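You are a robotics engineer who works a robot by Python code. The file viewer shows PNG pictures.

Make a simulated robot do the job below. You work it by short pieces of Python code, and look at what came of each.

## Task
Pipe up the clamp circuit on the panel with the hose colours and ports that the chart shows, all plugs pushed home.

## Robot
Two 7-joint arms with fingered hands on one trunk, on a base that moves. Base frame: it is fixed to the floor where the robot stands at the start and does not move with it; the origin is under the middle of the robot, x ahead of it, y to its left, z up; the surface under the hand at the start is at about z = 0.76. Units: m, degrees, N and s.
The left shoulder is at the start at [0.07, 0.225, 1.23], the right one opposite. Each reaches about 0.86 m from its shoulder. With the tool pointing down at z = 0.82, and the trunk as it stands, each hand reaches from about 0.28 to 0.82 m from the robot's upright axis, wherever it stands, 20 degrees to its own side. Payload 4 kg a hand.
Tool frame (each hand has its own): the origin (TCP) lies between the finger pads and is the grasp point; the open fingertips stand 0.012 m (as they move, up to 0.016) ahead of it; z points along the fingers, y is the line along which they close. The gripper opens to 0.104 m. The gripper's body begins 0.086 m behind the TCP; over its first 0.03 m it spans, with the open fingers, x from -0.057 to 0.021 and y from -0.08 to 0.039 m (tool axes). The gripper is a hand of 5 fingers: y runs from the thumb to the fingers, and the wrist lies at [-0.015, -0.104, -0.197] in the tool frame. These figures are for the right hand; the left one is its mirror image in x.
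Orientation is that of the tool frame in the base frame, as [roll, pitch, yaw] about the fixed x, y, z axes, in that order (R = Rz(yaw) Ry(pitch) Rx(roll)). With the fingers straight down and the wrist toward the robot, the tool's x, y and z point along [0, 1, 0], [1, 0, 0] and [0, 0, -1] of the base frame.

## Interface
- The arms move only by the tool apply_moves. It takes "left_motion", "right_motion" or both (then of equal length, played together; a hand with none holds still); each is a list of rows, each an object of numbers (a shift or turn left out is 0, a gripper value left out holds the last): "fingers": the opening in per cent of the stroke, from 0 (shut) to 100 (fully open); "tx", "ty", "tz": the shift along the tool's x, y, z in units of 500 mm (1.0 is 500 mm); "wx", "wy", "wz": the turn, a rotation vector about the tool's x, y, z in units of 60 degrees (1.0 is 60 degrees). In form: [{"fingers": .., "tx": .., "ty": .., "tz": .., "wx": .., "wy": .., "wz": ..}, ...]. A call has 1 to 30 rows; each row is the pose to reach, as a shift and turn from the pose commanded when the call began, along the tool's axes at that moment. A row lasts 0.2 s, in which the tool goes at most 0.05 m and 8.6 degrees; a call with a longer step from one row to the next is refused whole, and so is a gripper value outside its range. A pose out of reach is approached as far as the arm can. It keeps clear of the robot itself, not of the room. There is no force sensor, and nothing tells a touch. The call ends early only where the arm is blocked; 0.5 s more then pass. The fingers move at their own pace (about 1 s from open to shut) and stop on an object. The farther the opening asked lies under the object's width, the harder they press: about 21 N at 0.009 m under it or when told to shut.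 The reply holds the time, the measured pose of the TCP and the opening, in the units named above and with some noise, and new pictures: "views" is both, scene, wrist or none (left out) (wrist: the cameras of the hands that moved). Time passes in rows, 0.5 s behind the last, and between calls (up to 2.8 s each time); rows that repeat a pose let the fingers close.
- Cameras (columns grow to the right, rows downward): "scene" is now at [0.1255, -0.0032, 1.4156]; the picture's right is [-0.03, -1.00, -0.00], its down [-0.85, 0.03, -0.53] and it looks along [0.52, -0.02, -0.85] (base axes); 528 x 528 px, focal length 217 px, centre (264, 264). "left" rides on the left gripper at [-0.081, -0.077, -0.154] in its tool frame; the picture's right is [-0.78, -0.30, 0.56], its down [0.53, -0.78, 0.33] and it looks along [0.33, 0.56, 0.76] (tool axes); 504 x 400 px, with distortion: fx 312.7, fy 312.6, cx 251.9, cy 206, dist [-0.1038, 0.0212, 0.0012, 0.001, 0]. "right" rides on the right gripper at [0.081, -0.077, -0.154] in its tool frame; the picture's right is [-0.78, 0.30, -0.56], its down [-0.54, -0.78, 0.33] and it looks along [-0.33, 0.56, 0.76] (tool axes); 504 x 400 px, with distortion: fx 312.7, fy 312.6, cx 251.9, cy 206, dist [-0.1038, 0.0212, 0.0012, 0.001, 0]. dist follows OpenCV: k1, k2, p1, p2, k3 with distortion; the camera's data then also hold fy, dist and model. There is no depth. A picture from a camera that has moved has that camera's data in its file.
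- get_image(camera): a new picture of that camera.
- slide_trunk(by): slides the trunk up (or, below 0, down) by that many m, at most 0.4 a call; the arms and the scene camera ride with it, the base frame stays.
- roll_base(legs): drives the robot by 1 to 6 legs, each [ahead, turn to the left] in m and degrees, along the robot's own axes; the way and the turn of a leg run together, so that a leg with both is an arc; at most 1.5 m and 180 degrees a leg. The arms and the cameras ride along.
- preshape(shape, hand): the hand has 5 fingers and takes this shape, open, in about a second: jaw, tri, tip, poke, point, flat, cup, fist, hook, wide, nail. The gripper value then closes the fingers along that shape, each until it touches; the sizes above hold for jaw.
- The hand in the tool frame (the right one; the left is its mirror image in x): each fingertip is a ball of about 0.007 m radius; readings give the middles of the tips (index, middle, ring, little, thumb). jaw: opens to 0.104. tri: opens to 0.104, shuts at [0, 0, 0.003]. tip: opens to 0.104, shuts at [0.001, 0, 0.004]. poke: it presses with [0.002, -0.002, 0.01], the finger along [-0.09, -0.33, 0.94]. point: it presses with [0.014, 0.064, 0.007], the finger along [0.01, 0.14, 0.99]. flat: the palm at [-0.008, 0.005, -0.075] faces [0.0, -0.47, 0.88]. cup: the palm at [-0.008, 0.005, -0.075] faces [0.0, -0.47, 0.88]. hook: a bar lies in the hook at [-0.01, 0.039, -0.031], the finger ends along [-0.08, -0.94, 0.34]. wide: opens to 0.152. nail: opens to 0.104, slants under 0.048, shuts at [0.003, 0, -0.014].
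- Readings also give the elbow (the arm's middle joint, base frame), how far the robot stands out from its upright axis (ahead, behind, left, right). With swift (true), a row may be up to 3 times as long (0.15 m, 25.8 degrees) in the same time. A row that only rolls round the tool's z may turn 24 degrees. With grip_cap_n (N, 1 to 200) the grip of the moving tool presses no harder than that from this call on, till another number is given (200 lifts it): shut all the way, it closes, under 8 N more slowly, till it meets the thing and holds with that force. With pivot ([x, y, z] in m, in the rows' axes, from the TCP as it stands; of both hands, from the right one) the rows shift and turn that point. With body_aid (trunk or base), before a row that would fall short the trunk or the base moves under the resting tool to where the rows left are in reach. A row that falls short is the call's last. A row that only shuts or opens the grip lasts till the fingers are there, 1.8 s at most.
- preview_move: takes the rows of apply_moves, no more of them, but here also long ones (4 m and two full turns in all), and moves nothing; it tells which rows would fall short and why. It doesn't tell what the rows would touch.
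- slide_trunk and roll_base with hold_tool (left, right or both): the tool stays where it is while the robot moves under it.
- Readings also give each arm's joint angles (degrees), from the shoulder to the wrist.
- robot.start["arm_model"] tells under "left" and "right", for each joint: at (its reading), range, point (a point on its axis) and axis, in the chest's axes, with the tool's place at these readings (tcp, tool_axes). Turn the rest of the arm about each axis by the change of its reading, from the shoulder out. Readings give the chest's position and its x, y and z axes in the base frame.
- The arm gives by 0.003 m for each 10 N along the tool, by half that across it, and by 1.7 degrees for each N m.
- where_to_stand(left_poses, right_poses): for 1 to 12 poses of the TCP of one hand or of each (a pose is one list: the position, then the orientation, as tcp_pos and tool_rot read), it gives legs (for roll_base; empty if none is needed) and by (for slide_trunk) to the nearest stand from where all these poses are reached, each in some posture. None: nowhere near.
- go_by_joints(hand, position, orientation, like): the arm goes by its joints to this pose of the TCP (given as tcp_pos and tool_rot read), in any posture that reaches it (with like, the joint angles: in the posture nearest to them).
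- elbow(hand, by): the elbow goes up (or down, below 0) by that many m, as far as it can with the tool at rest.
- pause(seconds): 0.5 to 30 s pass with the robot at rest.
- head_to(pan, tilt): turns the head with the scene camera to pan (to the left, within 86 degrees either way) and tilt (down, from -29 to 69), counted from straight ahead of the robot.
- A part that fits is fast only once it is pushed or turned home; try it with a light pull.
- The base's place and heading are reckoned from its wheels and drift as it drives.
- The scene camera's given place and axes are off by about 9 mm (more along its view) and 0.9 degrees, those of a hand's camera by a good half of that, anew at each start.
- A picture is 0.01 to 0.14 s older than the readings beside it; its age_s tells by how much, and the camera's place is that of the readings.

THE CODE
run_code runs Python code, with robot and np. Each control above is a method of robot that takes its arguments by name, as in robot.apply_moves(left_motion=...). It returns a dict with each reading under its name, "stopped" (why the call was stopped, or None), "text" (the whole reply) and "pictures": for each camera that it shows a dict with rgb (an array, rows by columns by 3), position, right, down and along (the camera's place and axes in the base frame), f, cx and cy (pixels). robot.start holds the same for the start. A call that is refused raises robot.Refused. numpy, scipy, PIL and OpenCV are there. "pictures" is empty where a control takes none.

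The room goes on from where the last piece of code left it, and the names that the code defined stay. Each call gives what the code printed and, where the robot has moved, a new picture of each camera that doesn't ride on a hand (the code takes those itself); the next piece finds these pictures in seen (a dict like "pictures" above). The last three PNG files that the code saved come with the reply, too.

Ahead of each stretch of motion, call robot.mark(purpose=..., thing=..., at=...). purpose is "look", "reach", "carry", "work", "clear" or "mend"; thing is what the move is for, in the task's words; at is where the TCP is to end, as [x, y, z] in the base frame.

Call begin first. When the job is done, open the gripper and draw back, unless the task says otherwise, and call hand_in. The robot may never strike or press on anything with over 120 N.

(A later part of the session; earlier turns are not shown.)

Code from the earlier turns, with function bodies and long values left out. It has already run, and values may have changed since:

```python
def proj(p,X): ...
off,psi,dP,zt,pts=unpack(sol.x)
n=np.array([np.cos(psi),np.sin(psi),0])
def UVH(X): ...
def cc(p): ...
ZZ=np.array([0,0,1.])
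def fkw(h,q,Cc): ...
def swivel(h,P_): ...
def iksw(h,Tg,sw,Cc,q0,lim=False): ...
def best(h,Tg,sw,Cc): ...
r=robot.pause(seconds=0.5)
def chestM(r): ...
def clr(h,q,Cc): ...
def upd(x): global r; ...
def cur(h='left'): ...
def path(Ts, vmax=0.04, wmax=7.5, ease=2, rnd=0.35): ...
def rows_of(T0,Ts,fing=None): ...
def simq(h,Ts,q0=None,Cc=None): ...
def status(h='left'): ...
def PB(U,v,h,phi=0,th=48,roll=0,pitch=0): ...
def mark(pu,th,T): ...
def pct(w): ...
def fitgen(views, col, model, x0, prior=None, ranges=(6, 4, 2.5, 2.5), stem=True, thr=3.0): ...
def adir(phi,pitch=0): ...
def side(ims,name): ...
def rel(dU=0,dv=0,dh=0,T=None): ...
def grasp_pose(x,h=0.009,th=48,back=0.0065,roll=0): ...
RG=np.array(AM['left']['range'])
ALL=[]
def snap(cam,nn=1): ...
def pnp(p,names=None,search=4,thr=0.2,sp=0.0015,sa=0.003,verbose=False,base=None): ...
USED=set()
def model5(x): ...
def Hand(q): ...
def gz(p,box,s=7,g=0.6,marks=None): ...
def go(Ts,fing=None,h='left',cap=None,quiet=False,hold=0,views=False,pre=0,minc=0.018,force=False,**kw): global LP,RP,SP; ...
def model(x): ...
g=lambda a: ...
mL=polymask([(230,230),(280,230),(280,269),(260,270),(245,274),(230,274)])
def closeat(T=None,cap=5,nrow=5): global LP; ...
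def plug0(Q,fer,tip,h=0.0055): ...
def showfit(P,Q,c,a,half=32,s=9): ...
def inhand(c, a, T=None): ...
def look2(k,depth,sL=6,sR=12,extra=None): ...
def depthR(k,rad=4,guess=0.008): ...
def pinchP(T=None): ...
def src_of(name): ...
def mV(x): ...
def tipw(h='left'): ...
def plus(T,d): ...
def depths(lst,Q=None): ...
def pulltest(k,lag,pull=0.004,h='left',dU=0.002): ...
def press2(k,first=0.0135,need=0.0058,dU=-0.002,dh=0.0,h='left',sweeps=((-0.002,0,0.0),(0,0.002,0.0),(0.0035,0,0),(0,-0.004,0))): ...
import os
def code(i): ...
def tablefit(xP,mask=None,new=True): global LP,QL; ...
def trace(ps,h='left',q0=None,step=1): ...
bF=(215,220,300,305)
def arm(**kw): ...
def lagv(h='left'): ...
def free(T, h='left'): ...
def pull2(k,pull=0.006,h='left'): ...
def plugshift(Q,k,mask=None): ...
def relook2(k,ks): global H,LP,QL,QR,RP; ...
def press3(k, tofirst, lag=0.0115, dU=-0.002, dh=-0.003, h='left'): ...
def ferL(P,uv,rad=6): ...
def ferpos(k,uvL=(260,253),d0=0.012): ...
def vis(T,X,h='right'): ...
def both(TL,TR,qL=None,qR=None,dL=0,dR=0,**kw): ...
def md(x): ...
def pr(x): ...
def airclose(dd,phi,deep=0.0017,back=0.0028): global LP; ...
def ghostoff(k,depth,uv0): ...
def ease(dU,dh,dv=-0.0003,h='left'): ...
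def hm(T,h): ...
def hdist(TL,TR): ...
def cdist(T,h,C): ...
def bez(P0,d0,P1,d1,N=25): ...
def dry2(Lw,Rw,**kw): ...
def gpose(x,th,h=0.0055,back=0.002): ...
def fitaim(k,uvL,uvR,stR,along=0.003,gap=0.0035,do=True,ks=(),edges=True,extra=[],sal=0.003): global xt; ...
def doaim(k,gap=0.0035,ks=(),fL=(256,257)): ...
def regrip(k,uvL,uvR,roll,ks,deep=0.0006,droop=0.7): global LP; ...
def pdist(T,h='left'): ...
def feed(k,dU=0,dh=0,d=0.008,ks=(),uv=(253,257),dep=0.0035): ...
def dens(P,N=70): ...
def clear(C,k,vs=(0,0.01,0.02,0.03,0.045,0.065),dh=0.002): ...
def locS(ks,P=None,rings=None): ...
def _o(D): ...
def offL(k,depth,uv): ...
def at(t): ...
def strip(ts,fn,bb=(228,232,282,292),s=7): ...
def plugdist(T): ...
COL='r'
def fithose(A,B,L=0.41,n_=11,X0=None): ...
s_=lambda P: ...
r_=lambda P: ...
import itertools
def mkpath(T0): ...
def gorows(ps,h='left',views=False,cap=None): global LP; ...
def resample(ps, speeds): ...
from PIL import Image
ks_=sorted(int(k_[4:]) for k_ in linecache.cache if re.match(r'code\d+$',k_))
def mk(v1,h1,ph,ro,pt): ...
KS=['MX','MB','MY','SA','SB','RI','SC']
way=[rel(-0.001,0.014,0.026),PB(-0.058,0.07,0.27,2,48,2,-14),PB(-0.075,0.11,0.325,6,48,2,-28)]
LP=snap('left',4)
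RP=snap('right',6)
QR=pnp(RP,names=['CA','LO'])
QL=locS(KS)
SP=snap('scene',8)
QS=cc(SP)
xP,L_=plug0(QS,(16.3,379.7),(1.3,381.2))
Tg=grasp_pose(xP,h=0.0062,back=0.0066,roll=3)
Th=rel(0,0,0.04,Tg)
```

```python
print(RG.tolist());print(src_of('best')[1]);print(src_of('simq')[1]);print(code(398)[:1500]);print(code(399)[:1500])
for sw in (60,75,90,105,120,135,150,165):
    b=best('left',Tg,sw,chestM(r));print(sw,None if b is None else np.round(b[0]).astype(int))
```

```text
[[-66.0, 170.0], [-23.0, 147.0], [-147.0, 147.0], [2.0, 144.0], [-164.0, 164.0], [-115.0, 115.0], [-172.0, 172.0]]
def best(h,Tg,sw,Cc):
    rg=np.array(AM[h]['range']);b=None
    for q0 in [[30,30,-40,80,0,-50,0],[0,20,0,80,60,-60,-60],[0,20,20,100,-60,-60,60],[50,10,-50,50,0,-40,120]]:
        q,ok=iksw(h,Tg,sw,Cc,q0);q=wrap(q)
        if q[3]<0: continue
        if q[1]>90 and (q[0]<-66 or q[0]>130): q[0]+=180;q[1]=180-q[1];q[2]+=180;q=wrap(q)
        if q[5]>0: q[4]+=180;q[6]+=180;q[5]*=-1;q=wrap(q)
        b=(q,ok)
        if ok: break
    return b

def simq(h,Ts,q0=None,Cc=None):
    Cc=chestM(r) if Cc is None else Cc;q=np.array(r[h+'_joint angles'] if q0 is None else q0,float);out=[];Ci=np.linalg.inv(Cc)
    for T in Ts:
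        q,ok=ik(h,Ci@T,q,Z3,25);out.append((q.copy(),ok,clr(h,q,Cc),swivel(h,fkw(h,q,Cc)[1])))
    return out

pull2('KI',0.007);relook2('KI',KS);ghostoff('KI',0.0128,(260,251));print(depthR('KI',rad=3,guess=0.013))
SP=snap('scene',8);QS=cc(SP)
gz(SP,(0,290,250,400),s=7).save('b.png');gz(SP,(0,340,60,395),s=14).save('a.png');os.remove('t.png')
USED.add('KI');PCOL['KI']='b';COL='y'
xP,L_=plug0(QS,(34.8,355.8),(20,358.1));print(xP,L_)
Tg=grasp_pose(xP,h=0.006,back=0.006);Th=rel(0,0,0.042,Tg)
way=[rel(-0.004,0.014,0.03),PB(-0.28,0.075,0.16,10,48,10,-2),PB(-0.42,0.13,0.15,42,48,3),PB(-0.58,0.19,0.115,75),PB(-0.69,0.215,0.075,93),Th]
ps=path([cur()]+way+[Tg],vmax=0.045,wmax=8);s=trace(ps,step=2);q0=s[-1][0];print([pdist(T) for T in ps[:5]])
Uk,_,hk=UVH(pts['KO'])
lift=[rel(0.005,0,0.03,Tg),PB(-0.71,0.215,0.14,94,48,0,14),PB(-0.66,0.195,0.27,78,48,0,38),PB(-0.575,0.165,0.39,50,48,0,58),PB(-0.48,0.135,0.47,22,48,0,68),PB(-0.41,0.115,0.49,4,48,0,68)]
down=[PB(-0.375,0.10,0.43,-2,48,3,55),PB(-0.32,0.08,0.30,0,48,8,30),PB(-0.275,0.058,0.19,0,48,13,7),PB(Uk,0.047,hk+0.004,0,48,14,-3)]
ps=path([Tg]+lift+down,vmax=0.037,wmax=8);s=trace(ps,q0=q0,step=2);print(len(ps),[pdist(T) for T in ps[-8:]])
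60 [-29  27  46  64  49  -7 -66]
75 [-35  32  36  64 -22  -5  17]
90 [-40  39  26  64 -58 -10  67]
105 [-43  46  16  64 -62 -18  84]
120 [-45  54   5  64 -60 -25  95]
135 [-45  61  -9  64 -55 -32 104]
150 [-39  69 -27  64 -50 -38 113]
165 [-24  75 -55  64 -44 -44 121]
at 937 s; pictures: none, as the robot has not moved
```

```python
def flip(T0):
    return [rel(0.005,0,0.03,T0),PB(-0.73,0.265,0.13,89,48,0,17),PB(-0.675,0.225,0.26,75,48,0,42),PB(-0.585,0.17,0.385,50,48,0,61),PB(-0.49,0.125,0.47,30,48,0,66),PB(-0.44,0.105,0.46,27,48,0,58),PB(-0.385,0.15,0.29,21,48,0,28),PB(-0.345,0.15,0.14,14,48,0,10),PB(-0.335,0.135,0.04,14,48,2),PB(-0.335,0.135,0.012,14,48,2)]
res=[]
for pt,ro,ph,h2 in itertools.product((-5,10,22),(-8,0,10),(20,40),(0.12,0.2)):
    w2=[PB(-0.20,0.105,0.33,8,48,ro,pt*0.6-4),PB(-0.38,0.11,h2+0.03,ph,48,ro,pt),PB(-0.58,0.2,0.05+h2*0.4,ph/2+52,48,ro/2,pt/2),Th]
    ps=path([cur()]+w2+[Tg],vmax=0.046,wmax=8);s=simq('left',ps);Qs=np.array([x[0] for x in s])
    print(pt,ro,ph,h2,all(x[1] for x in s),len(ps),'q3min',round(Qs[:,2].min()),'q4max',round(Qs[:,3].max()),'q6max',round(Qs[:,5].max()),'step',round(np.abs(np.diff(Qs,axis=0)).max()),np.round(Qs[-1]).astype(int),round(s[-1][3]))
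```

```text
-5 -8 20 0.12 False 21 q3min -145 q4max 135 q6max -16 step 25 [  39   71 -145   64  -27  -55  141] -160
-5 -8 20 0.2 False 20 q3min -144 q4max 135 q6max -5 step 10 [ 146  145 -142   64  -10   -5    4] 73
-5 -8 40 0.12 True 21 q3min -145 q4max 135 q6max -37 step 13 [  39   71 -145   64  -27  -55  141] -160
-5 -8 40 0.2 False 20 q3min -145 q4max 136 q6max -37 step 25 [  39   71 -145   64  -27  -55  141] -160
-5 0 20 0.12 False 21 q3min -145 q4max 135 q6max -8 step 25 [  39   71 -145   64  -27  -55  141] -160
-5 0 20 0.2 False 20 q3min -143 q4max 135 q6max -5 step 10 [ 146  145 -142   64  -11   -5    5] 73
-5 0 40 0.12 True 21 q3min -145 q4max 135 q6max -30 step 15 [  39   71 -145   64  -27  -55  141] -160
-5 0 40 0.2 False 20 q3min -145 q4max 136 q6max -5 step 13 [ 145  145 -145   64  -29   -5   26] 77
-5 10 20 0.12 False 21 q3min -145 q4max 134 q6max 3 step 11 [ 146  145 -143   64  -12   -5    6] 73
-5 10 20 0.2 False 20 q3min -143 q4max 134 q6max 1 step 12 [ 146  145 -142   64  -11   -5    5] 73
-5 10 40 0.12 True 21 q3min -145 q4max 134 q6max -20 step 23 [  39   71 -145   64  -27  -55  141] -160
-5 10 40 0.2 False 20 q3min -145 q4max 135 q6max -5 step 13 [ 145  145 -144   64  -25   -5   21] 76
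10 -8 20 0.12 True 22 q3min -145 q4max 139 q6max -28 step 18 [  39   71 -145   64  -27  -55  141] -160
10 -8 20 0.2 False 21 q3min -145 q4max 139 q6max -5 step 11 [ 145  145 -144   64  -21   -5   17] 75
10 -8 40 0.12 True 22 q3min -145 q4max 139 q6max -36 step 15 [  39   71 -145   64  -27  -55  141] -160
10 -8 40 0.2 True 21 q3min -145 q4max 140 q6max -36 step 15 [  39   71 -145   64  -27  -55  141] -160
10 0 20 0.12 True 22 q3min -145 q4max 138 q6max -20 step 25 [  39   71 -145   64  -27  -55  141] -160
10 0 20 0.2 False 21 q3min -145 q4max 138 q6max -5 step 12 [ 145  145 -144   64  -23   -5   19] 75
10 0 40 0.12 True 21 q3min -145 q4max 139 q6max -33 step 19 [  39   71 -145   64  -27  -55  141] -160
10 0 40 0.2 True 21 q3min -145 q4max 139 q6max -34 step 15 [  39   71 -145   64  -27  -55  141] -160
10 10 20 0.12 False 22 q3min -145 q4max 136 q6max -13 step 34 [  39   71 -145   64  -27  -55  141] -160
10 10 20 0.2 False 21 q3min -145 q4max 137 q6max 1 step 19 [ 145  145 -145   64  -28   -5   25] 76
10 10 40 0.12 True 22 q3min -145 q4max 137 q6max -22 step 25 [  39   71 -145   64  -27  -55  141] -160
10 10 40 0.2 True 21 q3min -145 q4max 137 q6max -23 step 22 [  39   71 -145   64  -27  -55  141] -160
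22 -8 20 0.12 True 23 q3min -145 q4max 141 q6max -36 step 17 [  39   71 -145   64  -27  -55  141] -160
22 -8 20 0.2 True 22 q3min -145 q4max 142 q6max -32 step 16 [  39   71 -145   64  -27  -55  141] -160
22 -8 40 0.12 True 22 q3min -145 q4max 142 q6max -36 step 18 [  39   71 -145   64  -27  -55  141] -160
22 -8 40 0.2 False 22 q3min -145 q4max 142 q6max -36 step 15 [  39   71 -145   64  -27  -55  141] -160
22 0 20 0.12 True 23 q3min -145 q4max 140 q6max -30 step 21 [  39   71 -145   64  -27  -55  141] -160
22 0 20 0.2 False 22 q3min -145 q4max 140 q6max -23 step 19 [  39   71 -145   64  -27  -55  141] -160
22 0 40 0.12 True 22 q3min -145 q4max 140 q6max -35 step 22 [  39   71 -145   64  -27  -55  141] -160
22 0 40 0.2 True 22 q3min -145 q4max 141 q6max -36 step 19 [  39   71 -145   64  -27  -55  141] -160
22 10 20 0.12 True 23 q3min -145 q4max 138 q6max -22 step 32 [  39   71 -145   64  -27  -55  141] -160
22 10 20 0.2 False 22 q3min -145 q4max 138 q6max -18 step 30 [  39   71 -145   64  -27  -55  141] -160
22 10 40 0.12 True 22 q3min -145 q4max 138 q6max -26 step 31 [  39   71 -145   64  -27  -55  141] -160
22 10 40 0.2 True 22 q3min -145 q4max 138 q6max -25 step 28 [  39   71 -145   64  -27  -55  141] -160
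at 937 s; pictures: none, as the robot has not moved
```

```python
Cc=chestM(r);qn=np.array(r['left_joint angles']);print(r['left_elbow'],swivel('left',fkw('left',qn,Cc)[1]))
w2=[PB(-0.20,0.105,0.33,8,48,-6,0),PB(-0.38,0.11,0.16,40,48,-6,8),PB(-0.58,0.2,0.10,72,48,-3,4),Th]
ps=path([cur()]+w2+[Tg],vmax=0.046,wmax=8)
print(robot.preview_move(left_motion=rows_of(cur(),ps))['text'][:600])
for sw in (75,85,95):
    q,ok=iksw('left',cur(),sw,Cc,qn);print(sw,ok,np.round(q),np.round(clr('left',q,Cc),3))
    s=simq('left',ps,q);Qs=np.array([x[0] for x in s]);print('   ',all(x[1] for x in s),'q3min',round(Qs[:,2].min()),'q4max',round(Qs[:,3].max()),'q6max',round(Qs[:,5].max()),'step',round(np.abs(np.diff(Qs,axis=0)).max()),np.round(Qs[-1]).astype(int),round(s[-1][3]))
s=trace(ps);q0=s[-1][0]
ps2=path([Tg]+flip(Tg),vmax=0.046,wmax=8);s=trace(ps2,q0=q0,step=2);print(len(ps2))
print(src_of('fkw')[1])
```

```text
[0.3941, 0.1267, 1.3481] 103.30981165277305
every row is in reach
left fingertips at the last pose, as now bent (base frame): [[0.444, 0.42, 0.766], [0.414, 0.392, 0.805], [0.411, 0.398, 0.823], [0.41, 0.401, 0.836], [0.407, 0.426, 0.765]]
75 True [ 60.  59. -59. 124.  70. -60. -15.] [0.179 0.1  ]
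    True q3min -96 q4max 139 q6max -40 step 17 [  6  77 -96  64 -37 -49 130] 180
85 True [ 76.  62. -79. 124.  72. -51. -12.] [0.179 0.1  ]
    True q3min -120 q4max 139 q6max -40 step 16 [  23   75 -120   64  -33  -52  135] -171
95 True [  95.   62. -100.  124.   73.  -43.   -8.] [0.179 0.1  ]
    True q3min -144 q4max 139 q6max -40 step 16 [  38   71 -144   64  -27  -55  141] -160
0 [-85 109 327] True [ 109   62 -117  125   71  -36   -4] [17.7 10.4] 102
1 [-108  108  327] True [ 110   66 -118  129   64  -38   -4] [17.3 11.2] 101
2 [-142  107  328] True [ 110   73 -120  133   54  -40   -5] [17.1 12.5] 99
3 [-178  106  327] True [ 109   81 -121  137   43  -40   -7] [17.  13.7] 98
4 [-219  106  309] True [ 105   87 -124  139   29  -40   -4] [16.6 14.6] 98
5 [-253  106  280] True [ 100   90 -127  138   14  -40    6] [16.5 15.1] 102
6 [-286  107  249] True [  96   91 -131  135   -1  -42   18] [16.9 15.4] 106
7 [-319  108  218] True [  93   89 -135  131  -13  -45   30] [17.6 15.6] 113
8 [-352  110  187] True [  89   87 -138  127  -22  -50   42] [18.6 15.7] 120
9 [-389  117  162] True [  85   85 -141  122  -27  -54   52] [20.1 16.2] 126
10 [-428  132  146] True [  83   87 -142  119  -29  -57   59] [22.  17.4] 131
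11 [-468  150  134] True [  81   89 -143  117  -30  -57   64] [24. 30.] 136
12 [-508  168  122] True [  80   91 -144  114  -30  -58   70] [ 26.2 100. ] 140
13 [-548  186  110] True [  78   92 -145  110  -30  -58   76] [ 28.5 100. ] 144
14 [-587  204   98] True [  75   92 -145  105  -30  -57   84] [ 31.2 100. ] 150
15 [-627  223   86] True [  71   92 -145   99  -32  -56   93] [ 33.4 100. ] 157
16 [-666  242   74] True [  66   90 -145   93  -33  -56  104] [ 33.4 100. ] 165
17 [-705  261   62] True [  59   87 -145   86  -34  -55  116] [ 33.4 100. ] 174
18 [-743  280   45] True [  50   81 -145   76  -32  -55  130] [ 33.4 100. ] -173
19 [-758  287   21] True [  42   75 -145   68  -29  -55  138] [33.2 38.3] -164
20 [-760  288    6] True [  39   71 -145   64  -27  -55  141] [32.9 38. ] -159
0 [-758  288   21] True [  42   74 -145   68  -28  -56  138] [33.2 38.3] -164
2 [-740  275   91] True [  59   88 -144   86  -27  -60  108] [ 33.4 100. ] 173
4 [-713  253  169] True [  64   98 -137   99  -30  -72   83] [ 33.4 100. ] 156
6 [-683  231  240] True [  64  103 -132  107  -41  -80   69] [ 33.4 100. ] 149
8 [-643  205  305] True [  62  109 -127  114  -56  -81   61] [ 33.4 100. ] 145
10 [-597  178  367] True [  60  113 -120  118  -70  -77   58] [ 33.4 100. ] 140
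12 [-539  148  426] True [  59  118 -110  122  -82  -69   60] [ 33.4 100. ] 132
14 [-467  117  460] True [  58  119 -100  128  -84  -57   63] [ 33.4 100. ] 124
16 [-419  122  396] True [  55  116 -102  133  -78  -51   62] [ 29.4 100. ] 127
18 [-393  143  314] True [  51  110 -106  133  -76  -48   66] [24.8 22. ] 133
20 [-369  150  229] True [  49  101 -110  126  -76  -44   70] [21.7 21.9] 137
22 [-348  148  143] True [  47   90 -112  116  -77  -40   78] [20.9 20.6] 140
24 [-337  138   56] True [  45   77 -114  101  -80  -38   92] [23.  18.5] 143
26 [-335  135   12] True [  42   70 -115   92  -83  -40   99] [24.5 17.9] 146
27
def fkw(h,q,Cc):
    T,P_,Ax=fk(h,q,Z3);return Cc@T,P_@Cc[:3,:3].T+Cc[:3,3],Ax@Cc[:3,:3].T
at 937 s; pictures: scene
```

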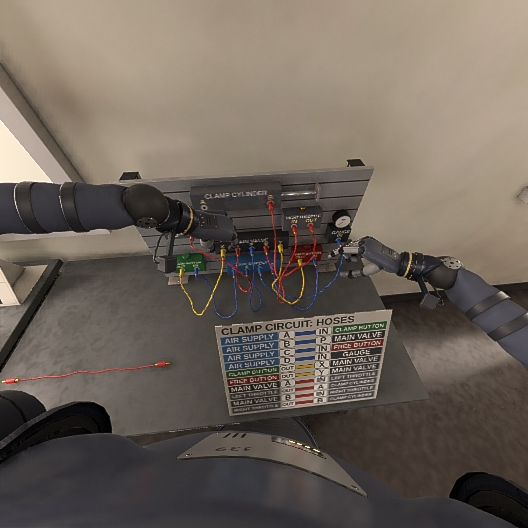

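```python
k='LO';Uk,_,hk=UVH(pts[k])
Ts=PB(-0.335,0.135,0.008,14,48,2)
for sw in (None,85):
    q=qn if sw is None else iksw('left',cur(),sw,Cc,qn)[0]
    q=simq('left',ps,q)[-1][0];q=simq('left',ps2,q)[-1][0];print(sw,np.round(q))
    for roll in (-4,4):
        w3=[rel(0,0,0.03,Ts),PB(-0.325,0.118,0.14,12,48,roll,0),PB(-0.285,0.085,0.255,7,48,roll,0),PB(-0.24,0.058,0.29,1,48,roll,-2),PB(Uk,0.05,hk+0.003,0,48,roll,-4)]
        p3=path([Ts]+w3,vmax=0.036,wmax=7)+[PB(Uk,v_,hk+0.003,0,48,roll,-4) for v_ in (0.035,0.025,0.016,0.008)];s=simq('left',p3,q);Qs=np.array([x[0] for x in s])
        print('  ',roll,all(x[1] for x in s),'q6max',round(Qs[:,5].max()),'step',round(np.abs(np.diff(Qs,axis=0)).max()),np.round(Qs[-5]).astype(int),np.round(Qs[-1]).astype(int),round(s[-1][3]),'elbow',np.round(UVH(fkw('left',Qs[-1],Cc)[1][3])*1000),plugdist(p3[-2]),pdist(p3[-2]))
```

```text
None [  42.   70. -115.   92.  -83.  -40.   99.]
   -4 True q6max -13 step 28 [ 58  84 -73 120  71 -27 -51] [ 60  79 -73 112  79 -29 -60] 93 elbow [-528.  359.  501.] 16 ('L', 7)
   4 True q6max 4 step 45 [-37 106   8 118  10   0  23] [-49 110  20 110  11   4  24] 120 elbow [-509.  335.  601.] 19 ('L', 7)
85 [ 25.  72. -92.  92. -88. -33.  98.]
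   -4 True q6max -12 step 28 [ 34  83 -47 120  72 -30 -54] [ 38  76 -46 111  77 -35 -62] 86 elbow [-526.  366.  471.] 16 ('L', 7)
   4 True q6max 4 step 37 [-36 106   8 118  -8   0  41] [-50 109  22 110  -6   4  41] 118 elbow [-512.  337.  596.] 19 ('L', 7)
at 937 s; pictures: none, as the robot has not moved
```

```python
mark('reach','red hose for LEFT THROTTLE OUT and CLAMP CYLINDER A',Tg)
go([free(T) for T in w2],fing=pct(0.022),views=True,cap=5,vmax=0.045,wmax=8)
x1,i1=tablefit(xP)
side([i1,Image.fromarray(g(LP['rgb'])).resize((756,600))],'a.png')
```

```text
t 941.8 left UVH [-756.8  291.2   46.6] q [  28   83 -120   74  -35  -52  130] sw -177 clr [ 33.6 100. ] grip 0.0212 hs 0.540 
   err [ 2.7  3.3 -1. ] tips [  0.5  18.4   4.1   0.1 -20.1   2.8]
fit [-0.7694  0.2857 87.5415] sd [0.0003 0.0001 0.8278] rms 0.42 inhand [ 10.    5.8 -39.5]
at 942 s; pictures: scene, a.png
```

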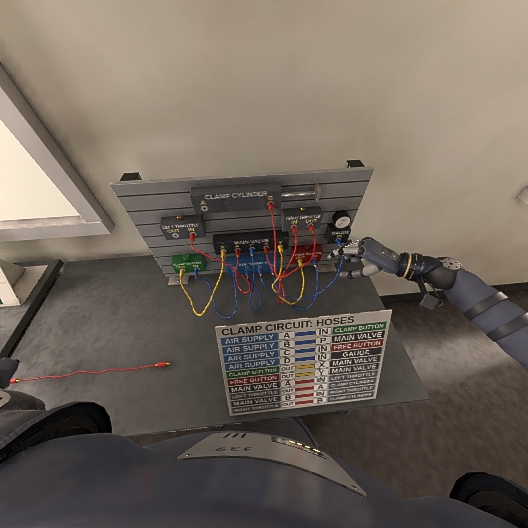

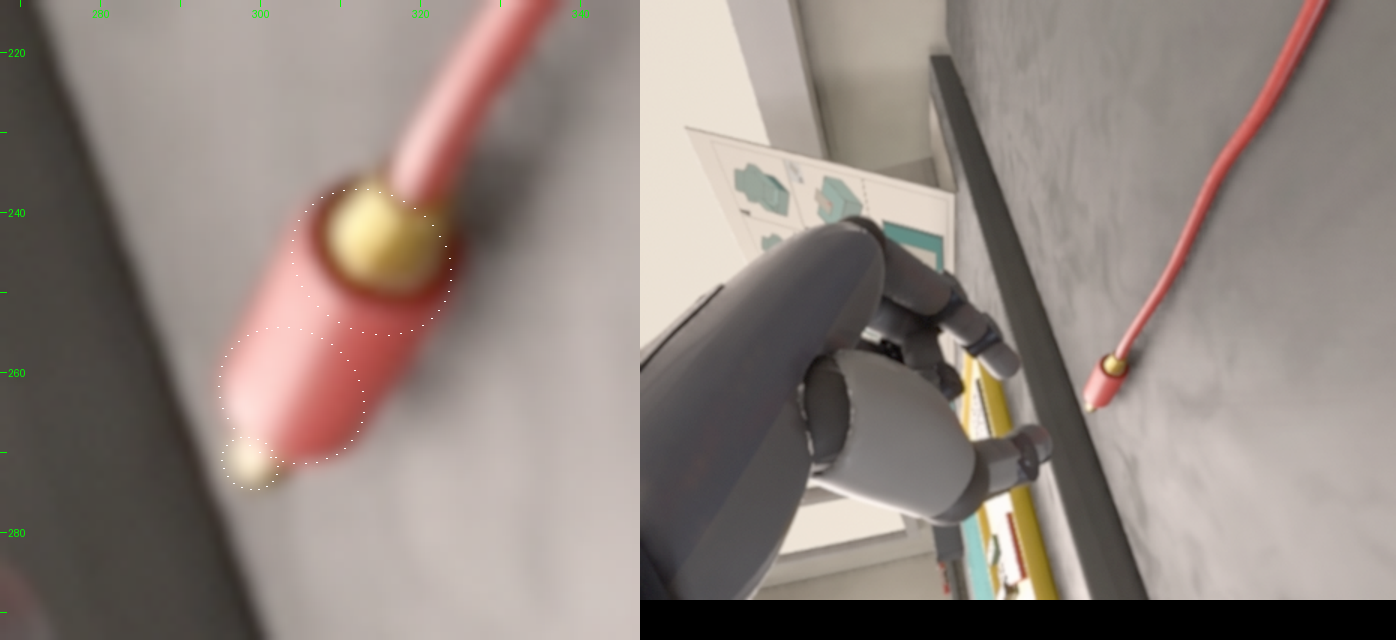

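```python
o=fitgen([(QL,None,None)],COL,model5,np.r_[x1,0.0064,0],stem=False,ranges=(5,3,2.5,2.5),prior=lambda x:[(x[3]-0.0064)/0.0015,x[4]/1.5]);x5=o[0];print(x5.round(4),o[2])
x1=np.array([(x1[0]+x5[0])/2,(x1[1]+x5[1])/2,88.5])
Tg=grasp_pose(x1,h=0.0064,back=0.0066,roll=3)
go([free(rel(0,0,0.02,Tg)),free(Tg)],views=True,vmax=0.015,minc=0.012)
LP=snap('left',2);QL=cc(LP);c,a,d=model(x1);print(inhand(c,a),ferL(LP,(255,260),7),np.round(lagv()*1000,1))
showfit(LP,QL,c,a,half=45,s=7).save('a.png')
ps2=path([cur()]+flip(cur()),vmax=0.046,wmax=8);s=trace(ps2,step=3);print(len(ps2))
print(robot.preview_move(left_motion=rows_of(cur(),ps2))['text'][:100])
```

```text
[-0.7617  0.2889 87.3074  0.008   0.0307] 0.199259559399544
t 943.4 left UVH [-759.2  286.4   10.3] q [  24   75 -120   64  -33  -51  134] sw -172 clr [33.5 39.6] grip 0.0212 hs 0.540 
   err [-1.9  2.5  2.8] tips [  0.5  18.4   4.1   0.8 -19.3   3.1]
[ 3.2 -0.7 -3.4] [255.6362 263.0697] [ 0.2  1.3 -4. ]
0 [-756  286   25] True [  26   79 -120   69  -33  -52  130] [ 33.6 100. ] -175
3 [-725  262  140] True [  36   93 -115   94  -26  -68   93] [ 33.6 100. ] 164
6 [-678  227  250] True [  37  100 -111  108  -39  -85   73] [ 33.6 100. ] 157
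9 [-611  186  349] True [  36  108 -105  116  -61  -88   63] [ 33.6 100. ] 152
12 [-522  140  440] True [ 36 116 -94 123 -79 -77  63] [ 33.6 100. ] 142
15 [-424  118  410] True [ 34 115 -86 133 -76 -61  64] [ 30.3 100. ] 136
18 [-383  148  282] True [ 28 106 -90 131 -75 -53  69] [23.3 22.2] 142
21 [-349  149  148] True [ 26  90 -91 116 -77 -40  77] [20.9 20.7] 140
24 [-335  136   27] True [ 25  74 -92  95 -86 -33  96] [23.9 18. ] 137
26
every row is in reach
left fingertips at the last pose, as now bent (base frame): [[0.509, -0.044, 0
at 943 s; pictures: scene, a.png
```

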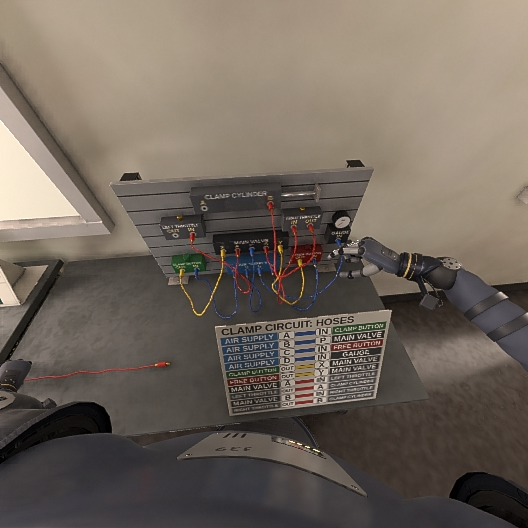

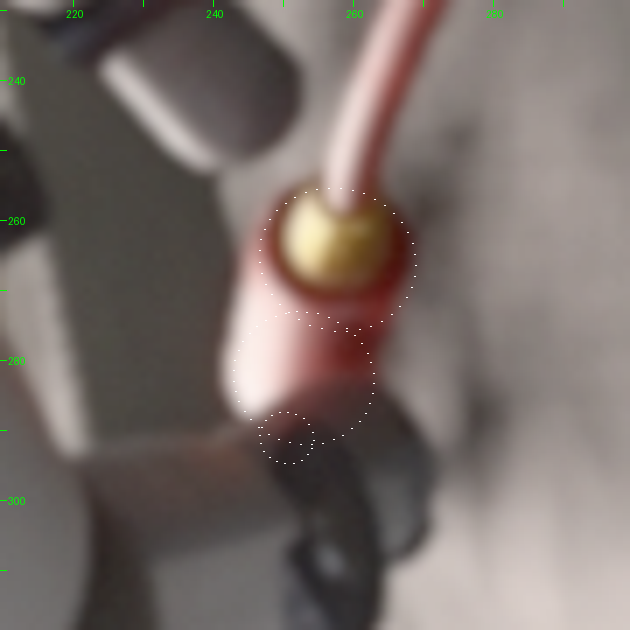

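```python
lf=-np.cross(adir(88.5),ZZ)
closeat(plus(rel(0,0,0.001),lf*0.001),cap=10,nrow=5);t_grip=r['time'];fL=ferL(LP,(254,258),7);print(tipw(),np.round(lagv()*1000,1),fL)
Lg=LP
if 20.8<tipw()<24.8 and abs(fL[0]-254.7)<2.2 and abs(fL[1]-258)<3:
    w2=flip(cur());mark('carry','red hose, lay it out before LEFT THROTTLE with both plugs in reach',w2[-1])
    go([free(T) for T in w2],views=True,vmax=0.046,wmax=8);print(tipw(),r['time']-t_grip,ferL(LP,(256,258),9),np.round(lagv()*1000,1))
side([gz(Lg,bF,s=6),gz(LP,bF,s=6)],'b.png');os.remove('t.png');Image.fromarray(g(LP['rgb'])).resize((756,600)).save('a.png')
```

```text
t 944.9 left UVH [-759.4  286.3    9.9] q [  24   76 -120   64  -34  -52  134] sw -172 clr [33.5 39.6] grip 0.0078 hs 0.540 
tips [ -1.4  10.3   3.6   0.3 -11.    2.3]
21.3 [ 0.4  2.4 -2.6] [255.85  258.028]
t 950.8 left UVH [-335.2  135.2   13.5] q [ 26  72 -94  92 -88 -34  98] sw 138 clr [24.4 17.9] grip 0.0059 hs 0.536 
   err [ 0.1  2.5 -1. ] tips [ -0.7  10.    5.3  -1.8 -12.7   2.3]
22.7 5.899999999999977 [259.743  253.3694] [ 0.7  1.2 -1.5]
at 951 s; pictures: scene, b.png, a.png
```

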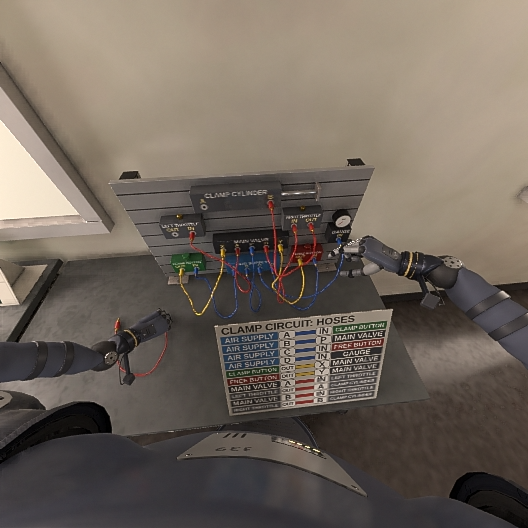

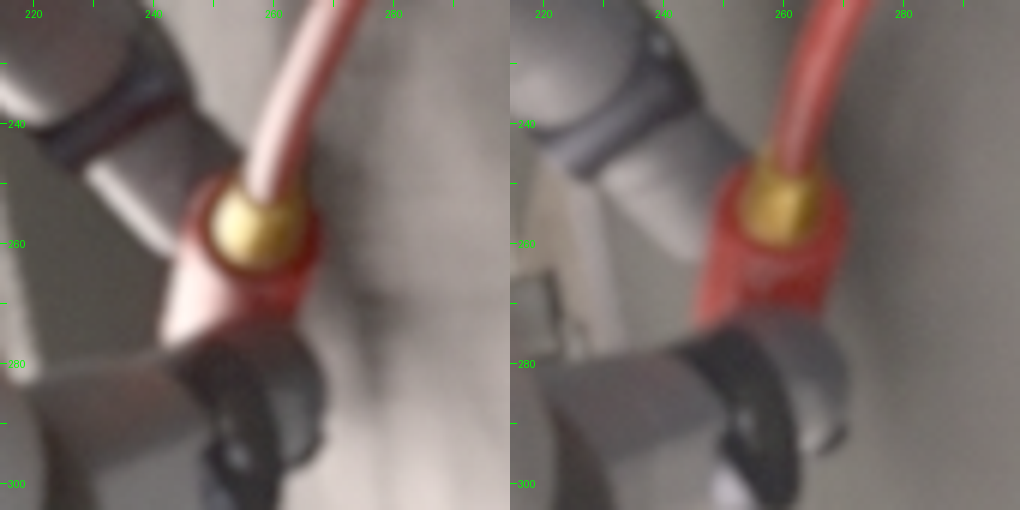

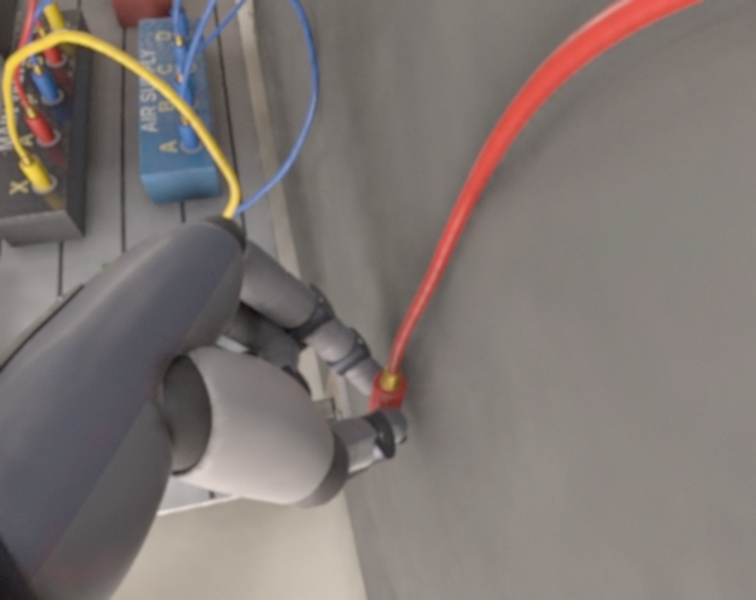

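```python
T=rel(0,0,-0.0036);mark('mend','red plug, set it down and take it deeper',T)
T0=cur();upd(arm(left_motion=rows_of(T0,[T,T,T],[0,pct(0.021),pct(0.021)]),views='wrist',grip_cap_n=5));status()
LP=snap('left',2);QL=cc(LP)
P_=UVH(pinchP(cur()));x0=np.r_[P_[:2]+np.array([-np.sin(np.radians(14)),-np.cos(np.radians(14))])*0.004,14.]
x1,i1=tablefit(x0,mask=mL,new=False);print(ferL(LP,(256,260),9),np.round(lagv()*1000,1),r['left_fingertips'][0],r['left_fingertips'][4])
side([i1,Image.fromarray(g(LP['rgb'])).resize((756,600))],'a.png')
```

```text
t 952.7 left UVH [-335.   133.1   10.2] q [ 26  72 -94  92 -88 -34  98] sw 138 clr [24.5 17.8] grip 0.0241 hs 0.536 
fit [-0.33    0.1253 16.3936] sd [0.0003 0.0009 1.66  ] rms 0.34 inhand [ 3.3  7.6 -3. ]
[254.2109 245.9303] [ 0.5  3.3 -1.8] [0.0001, 0.0172, 0.0038] [0.0003, -0.0188, 0.0033]
at 953 s; pictures: scene, a.png
```

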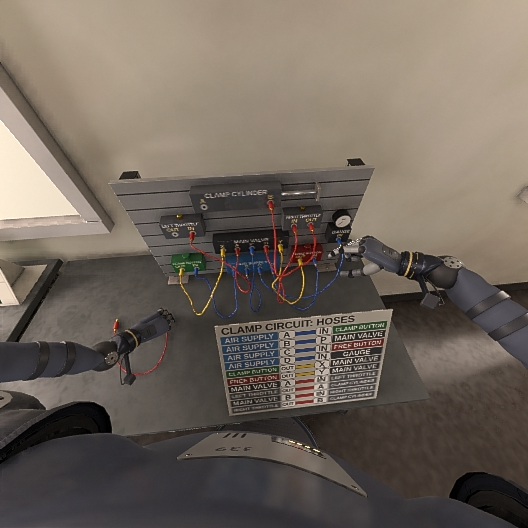

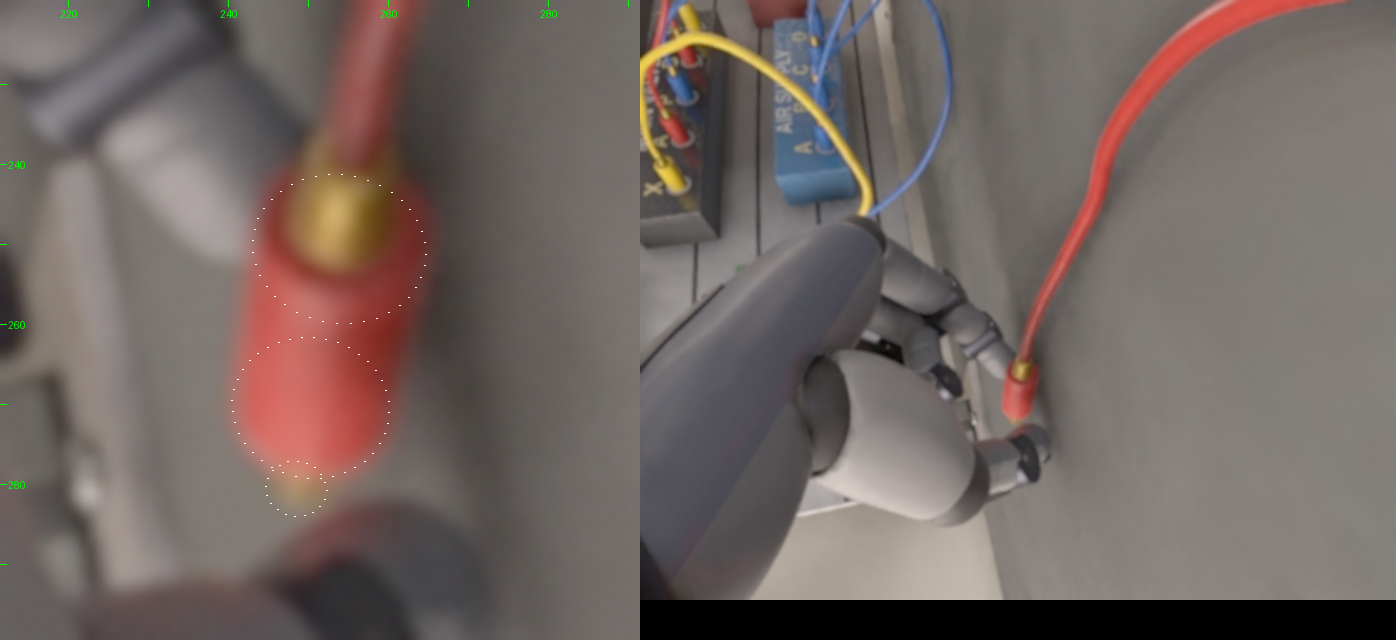

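```python
c,a,d=model(x1);rt=np.cross(a,ZZ)
T1=plus(rel(0,0,0.0),rt*0.0058+a*0.0008);T2=plus(T1,-ZZ*0.0016+rt*0.0003)
T0=cur();upd(arm(left_motion=rows_of(T0,[T1,T2,T2,T2,T2,T2,T2],[pct(0.021),pct(0.021),0,0,0,0,0]),views='wrist',grip_cap_n=10));status();t_grip=r['time']
LP=dict(r['pictures']['left'],cam='left',t=r['time']);ALL.append(LP);fL=ferL(LP,(254,258),8);print(tipw(),np.round(lagv()*1000,1),fL,r['left_fingertips'][0],r['left_fingertips'][4])
side([gz(Lg,bF,s=6),gz(LP,bF,s=6)],'b.png');os.remove('t.png')
for ro,pt in ((-6,0),(-9,0),(-9,-4),(-6,-5)):
    w3=[rel(0,0,0.03),PB(-0.325,0.118,0.14,13,48,ro*0.7,pt*0.5),PB(-0.285,0.085,0.255,9,48,ro,pt),PB(-0.24,0.058,0.29,2,48,(ro-4)/2,-2+pt/2),PB(Uk,0.05,hk+0.003,0,48,-4,-4)]
    p3=path([cur()]+w3,vmax=0.036,wmax=7)+[PB(Uk,v_,hk+0.003,0,48,-4,-4) for v_ in (0.035,0.025,0.016,0.008)];s=simq('left',p3);Qs=np.array([x[0] for x in s])
    print('  ',ro,pt,all(x[1] for x in s),len(p3)-4,'q6max',round(Qs[:,5].max()),'step',round(np.abs(np.diff(Qs,axis=0)).max()),np.round(Qs[-5]).astype(int),np.round(Qs[-1]).astype(int),round(s[-1][3]))
```

```text
t 955.5 left UVH [-327.1  131.7    8.5] q [ 26  71 -93  92 -87 -34  97] sw 137 clr [24.2 17.6] grip 0.0097 hs 0.536 
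22.9 [-1.8  2.2 -1.7] [255.5371 255.7777] [-0.0011, 0.0099, 0.0032] [-0.0004, -0.013, 0.0028]
   -6 0 True 12 q6max -16 step 23 [ 46  84 -60 120  72 -28 -52] [ 49  78 -59 112  78 -32 -61] 89
   -9 0 True 12 q6max -19 step 21 [ 52  84 -67 120  72 -28 -52] [ 55  78 -66 112  79 -30 -61] 91
   -9 -4 True 12 q6max -16 step 25 [ 54  84 -68 120  72 -27 -52] [ 56  79 -68 112  79 -30 -60] 91
   -6 -5 True 12 q6max -14 step 29 [ 47  84 -61 120  72 -28 -52] [ 49  78 -60 112  79 -32 -61] 90
at 956 s; pictures: scene, b.png
```

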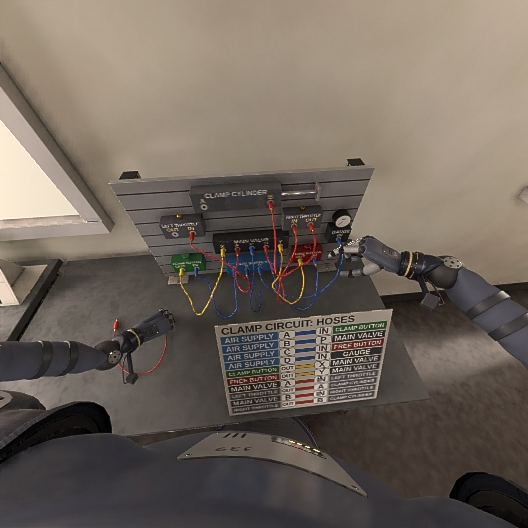

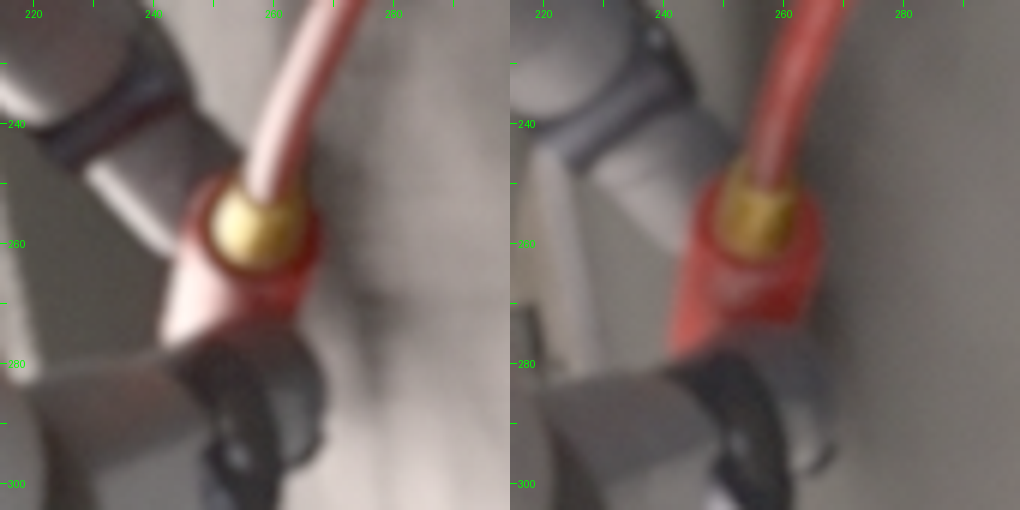

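```python
w3=[rel(0,0,0.03),PB(-0.32,0.118,0.14,13,48,-5,0),PB(-0.283,0.085,0.255,9,48,-7,0),PB(-0.24,0.058,0.29,2,48,-5,-2),PB(Uk,0.05,hk+0.003,0,48,-3,-4)]
mark('carry','red hose plug to LEFT THROTTLE OUT',w3[-1])
go([free(T) for T in w3],views=True,vmax=0.036,wmax=7);print(tipw(),r['time']-t_grip,ferL(LP,(256,258),9))
KS=['LI','MX','MA','KI','KO','MP','CB']
relook2('LO',KS)
side(look2('LO',-0.013),'a.png')
Image.fromarray(g(LP['rgb'])).resize((1260,1000),Image.LANCZOS).save('b.png');gz(RP,(130,105,190,145),s=18).save('c.png');os.remove('t.png')
```

```text
t 958.5 left UVH [-225.7   48.   289.9] q [ 54  84 -69 120  72 -27 -52] sw 95 clr [21.   7.6] grip 0.0102 hs 0.537 
   err [-1.1  0.2 -1.6] tips [ -1.1   9.9   3.2   1.3 -12.6   2. ]
22.5 3.0 [258.5719 256.5134]
cam 7 [ 0.1 -1.8 -0.3] [-0.03  0.02  0.01] res 0.6
hand [-223.8   47.8  290.7] pinch [-225.3   45.9  289. ] [] tipw 22.5 lag [-0.4  0.8 -0.6]
at 959 s; pictures: scene, a.png, b.png, c.png
```

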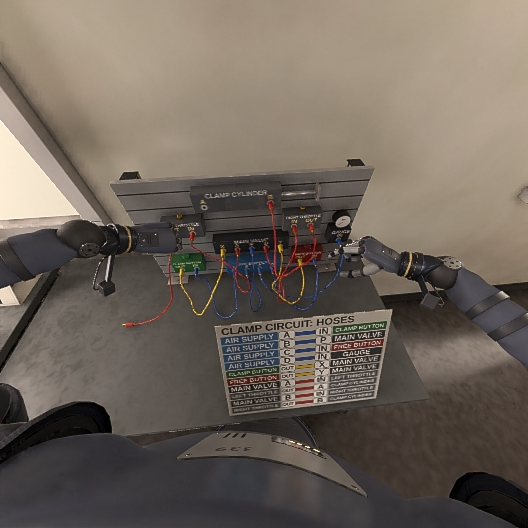

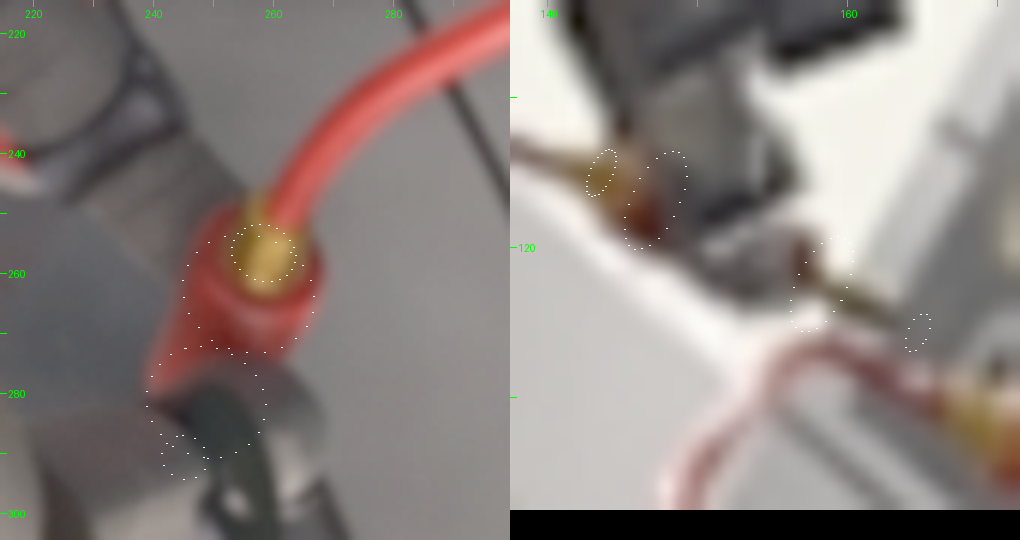

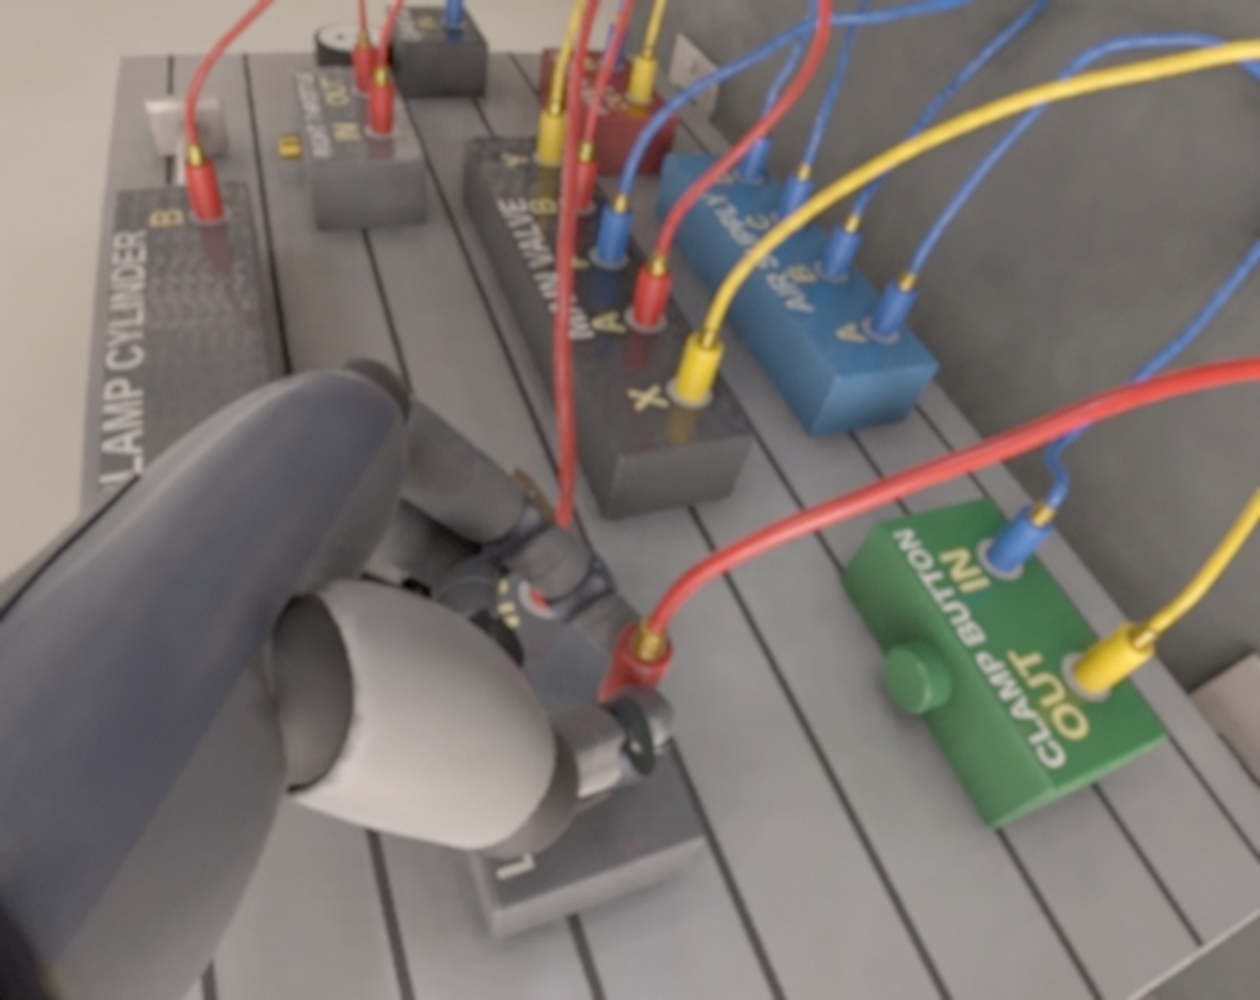

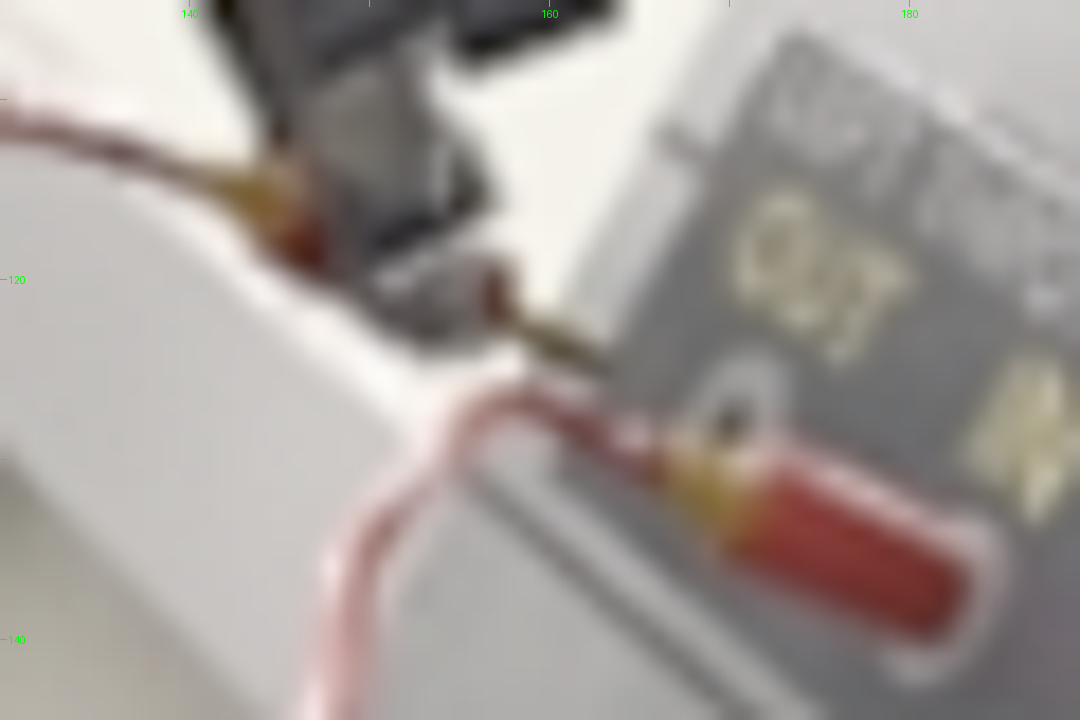

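```python
KS=['MX','MA','KI','KO','MP','CB','SA']
LP=snap('left',4);RP=snap('right',8);QR=pnp(RP,names=['CA'],verbose=True);print(proj(QR,pts['LO']),proj(QR,pts['CA']));QL=locS(KS);H=Hand(QL);print(np.round(UVH(H[:3,3])*1000,1))
for k_ in KS:
    try: print(k_,np.round(plugshift(QL,k_)[0][:2]*1000,1))
    except Exception as e: print(k_,e)
fitaim('LO',(258.6,256.5),(144.0,115.8),(160.3,123.6),along=0.004,do=False,ks=KS)
gz(RP,(138,108,178,136),s=26).save('c.png');os.remove('t.png')
```

```text
pnp right ['CA'] shift mm [-0.1 -0.4 -0.1] deg [ 0.05 -0.01 -0.  ] rms 0.01
[170.1201 128.4497] [222.7941 101.9795]
cam 7 [ 0.5 -1.2 -0.2] [ 0.05 -0.05 -0.04] res 0.6
[-224.1   47.5  290.5]
MX [-0.1  0. ]
MA [-0.2  0.4]
KI [-0.3  0.5]
KO [0.  0.2]
MP [-0.  0.]
CB [-0.6 -0. ]
SA [ 0.4 -1.1]
points [-226.5   15.8  286.8] [0.2 0.6] [-0.2 -0.4 -0.4 -0.5  0.8  0.3 -0.8 -1.2 -0.4 -0.2  0.4]
edges  [-225.9   16.   286.8] [-0.4  1.3] [ 0.7 -0.9 -0.7 -0.2  0.8  0.4 -0.6 -1.3 -0.5  0.   0.5]
inhand [ 2.7 -0.7 -2.4] port [-226.3    0.   286.8]
at 959 s; pictures: b.png, c.png
```

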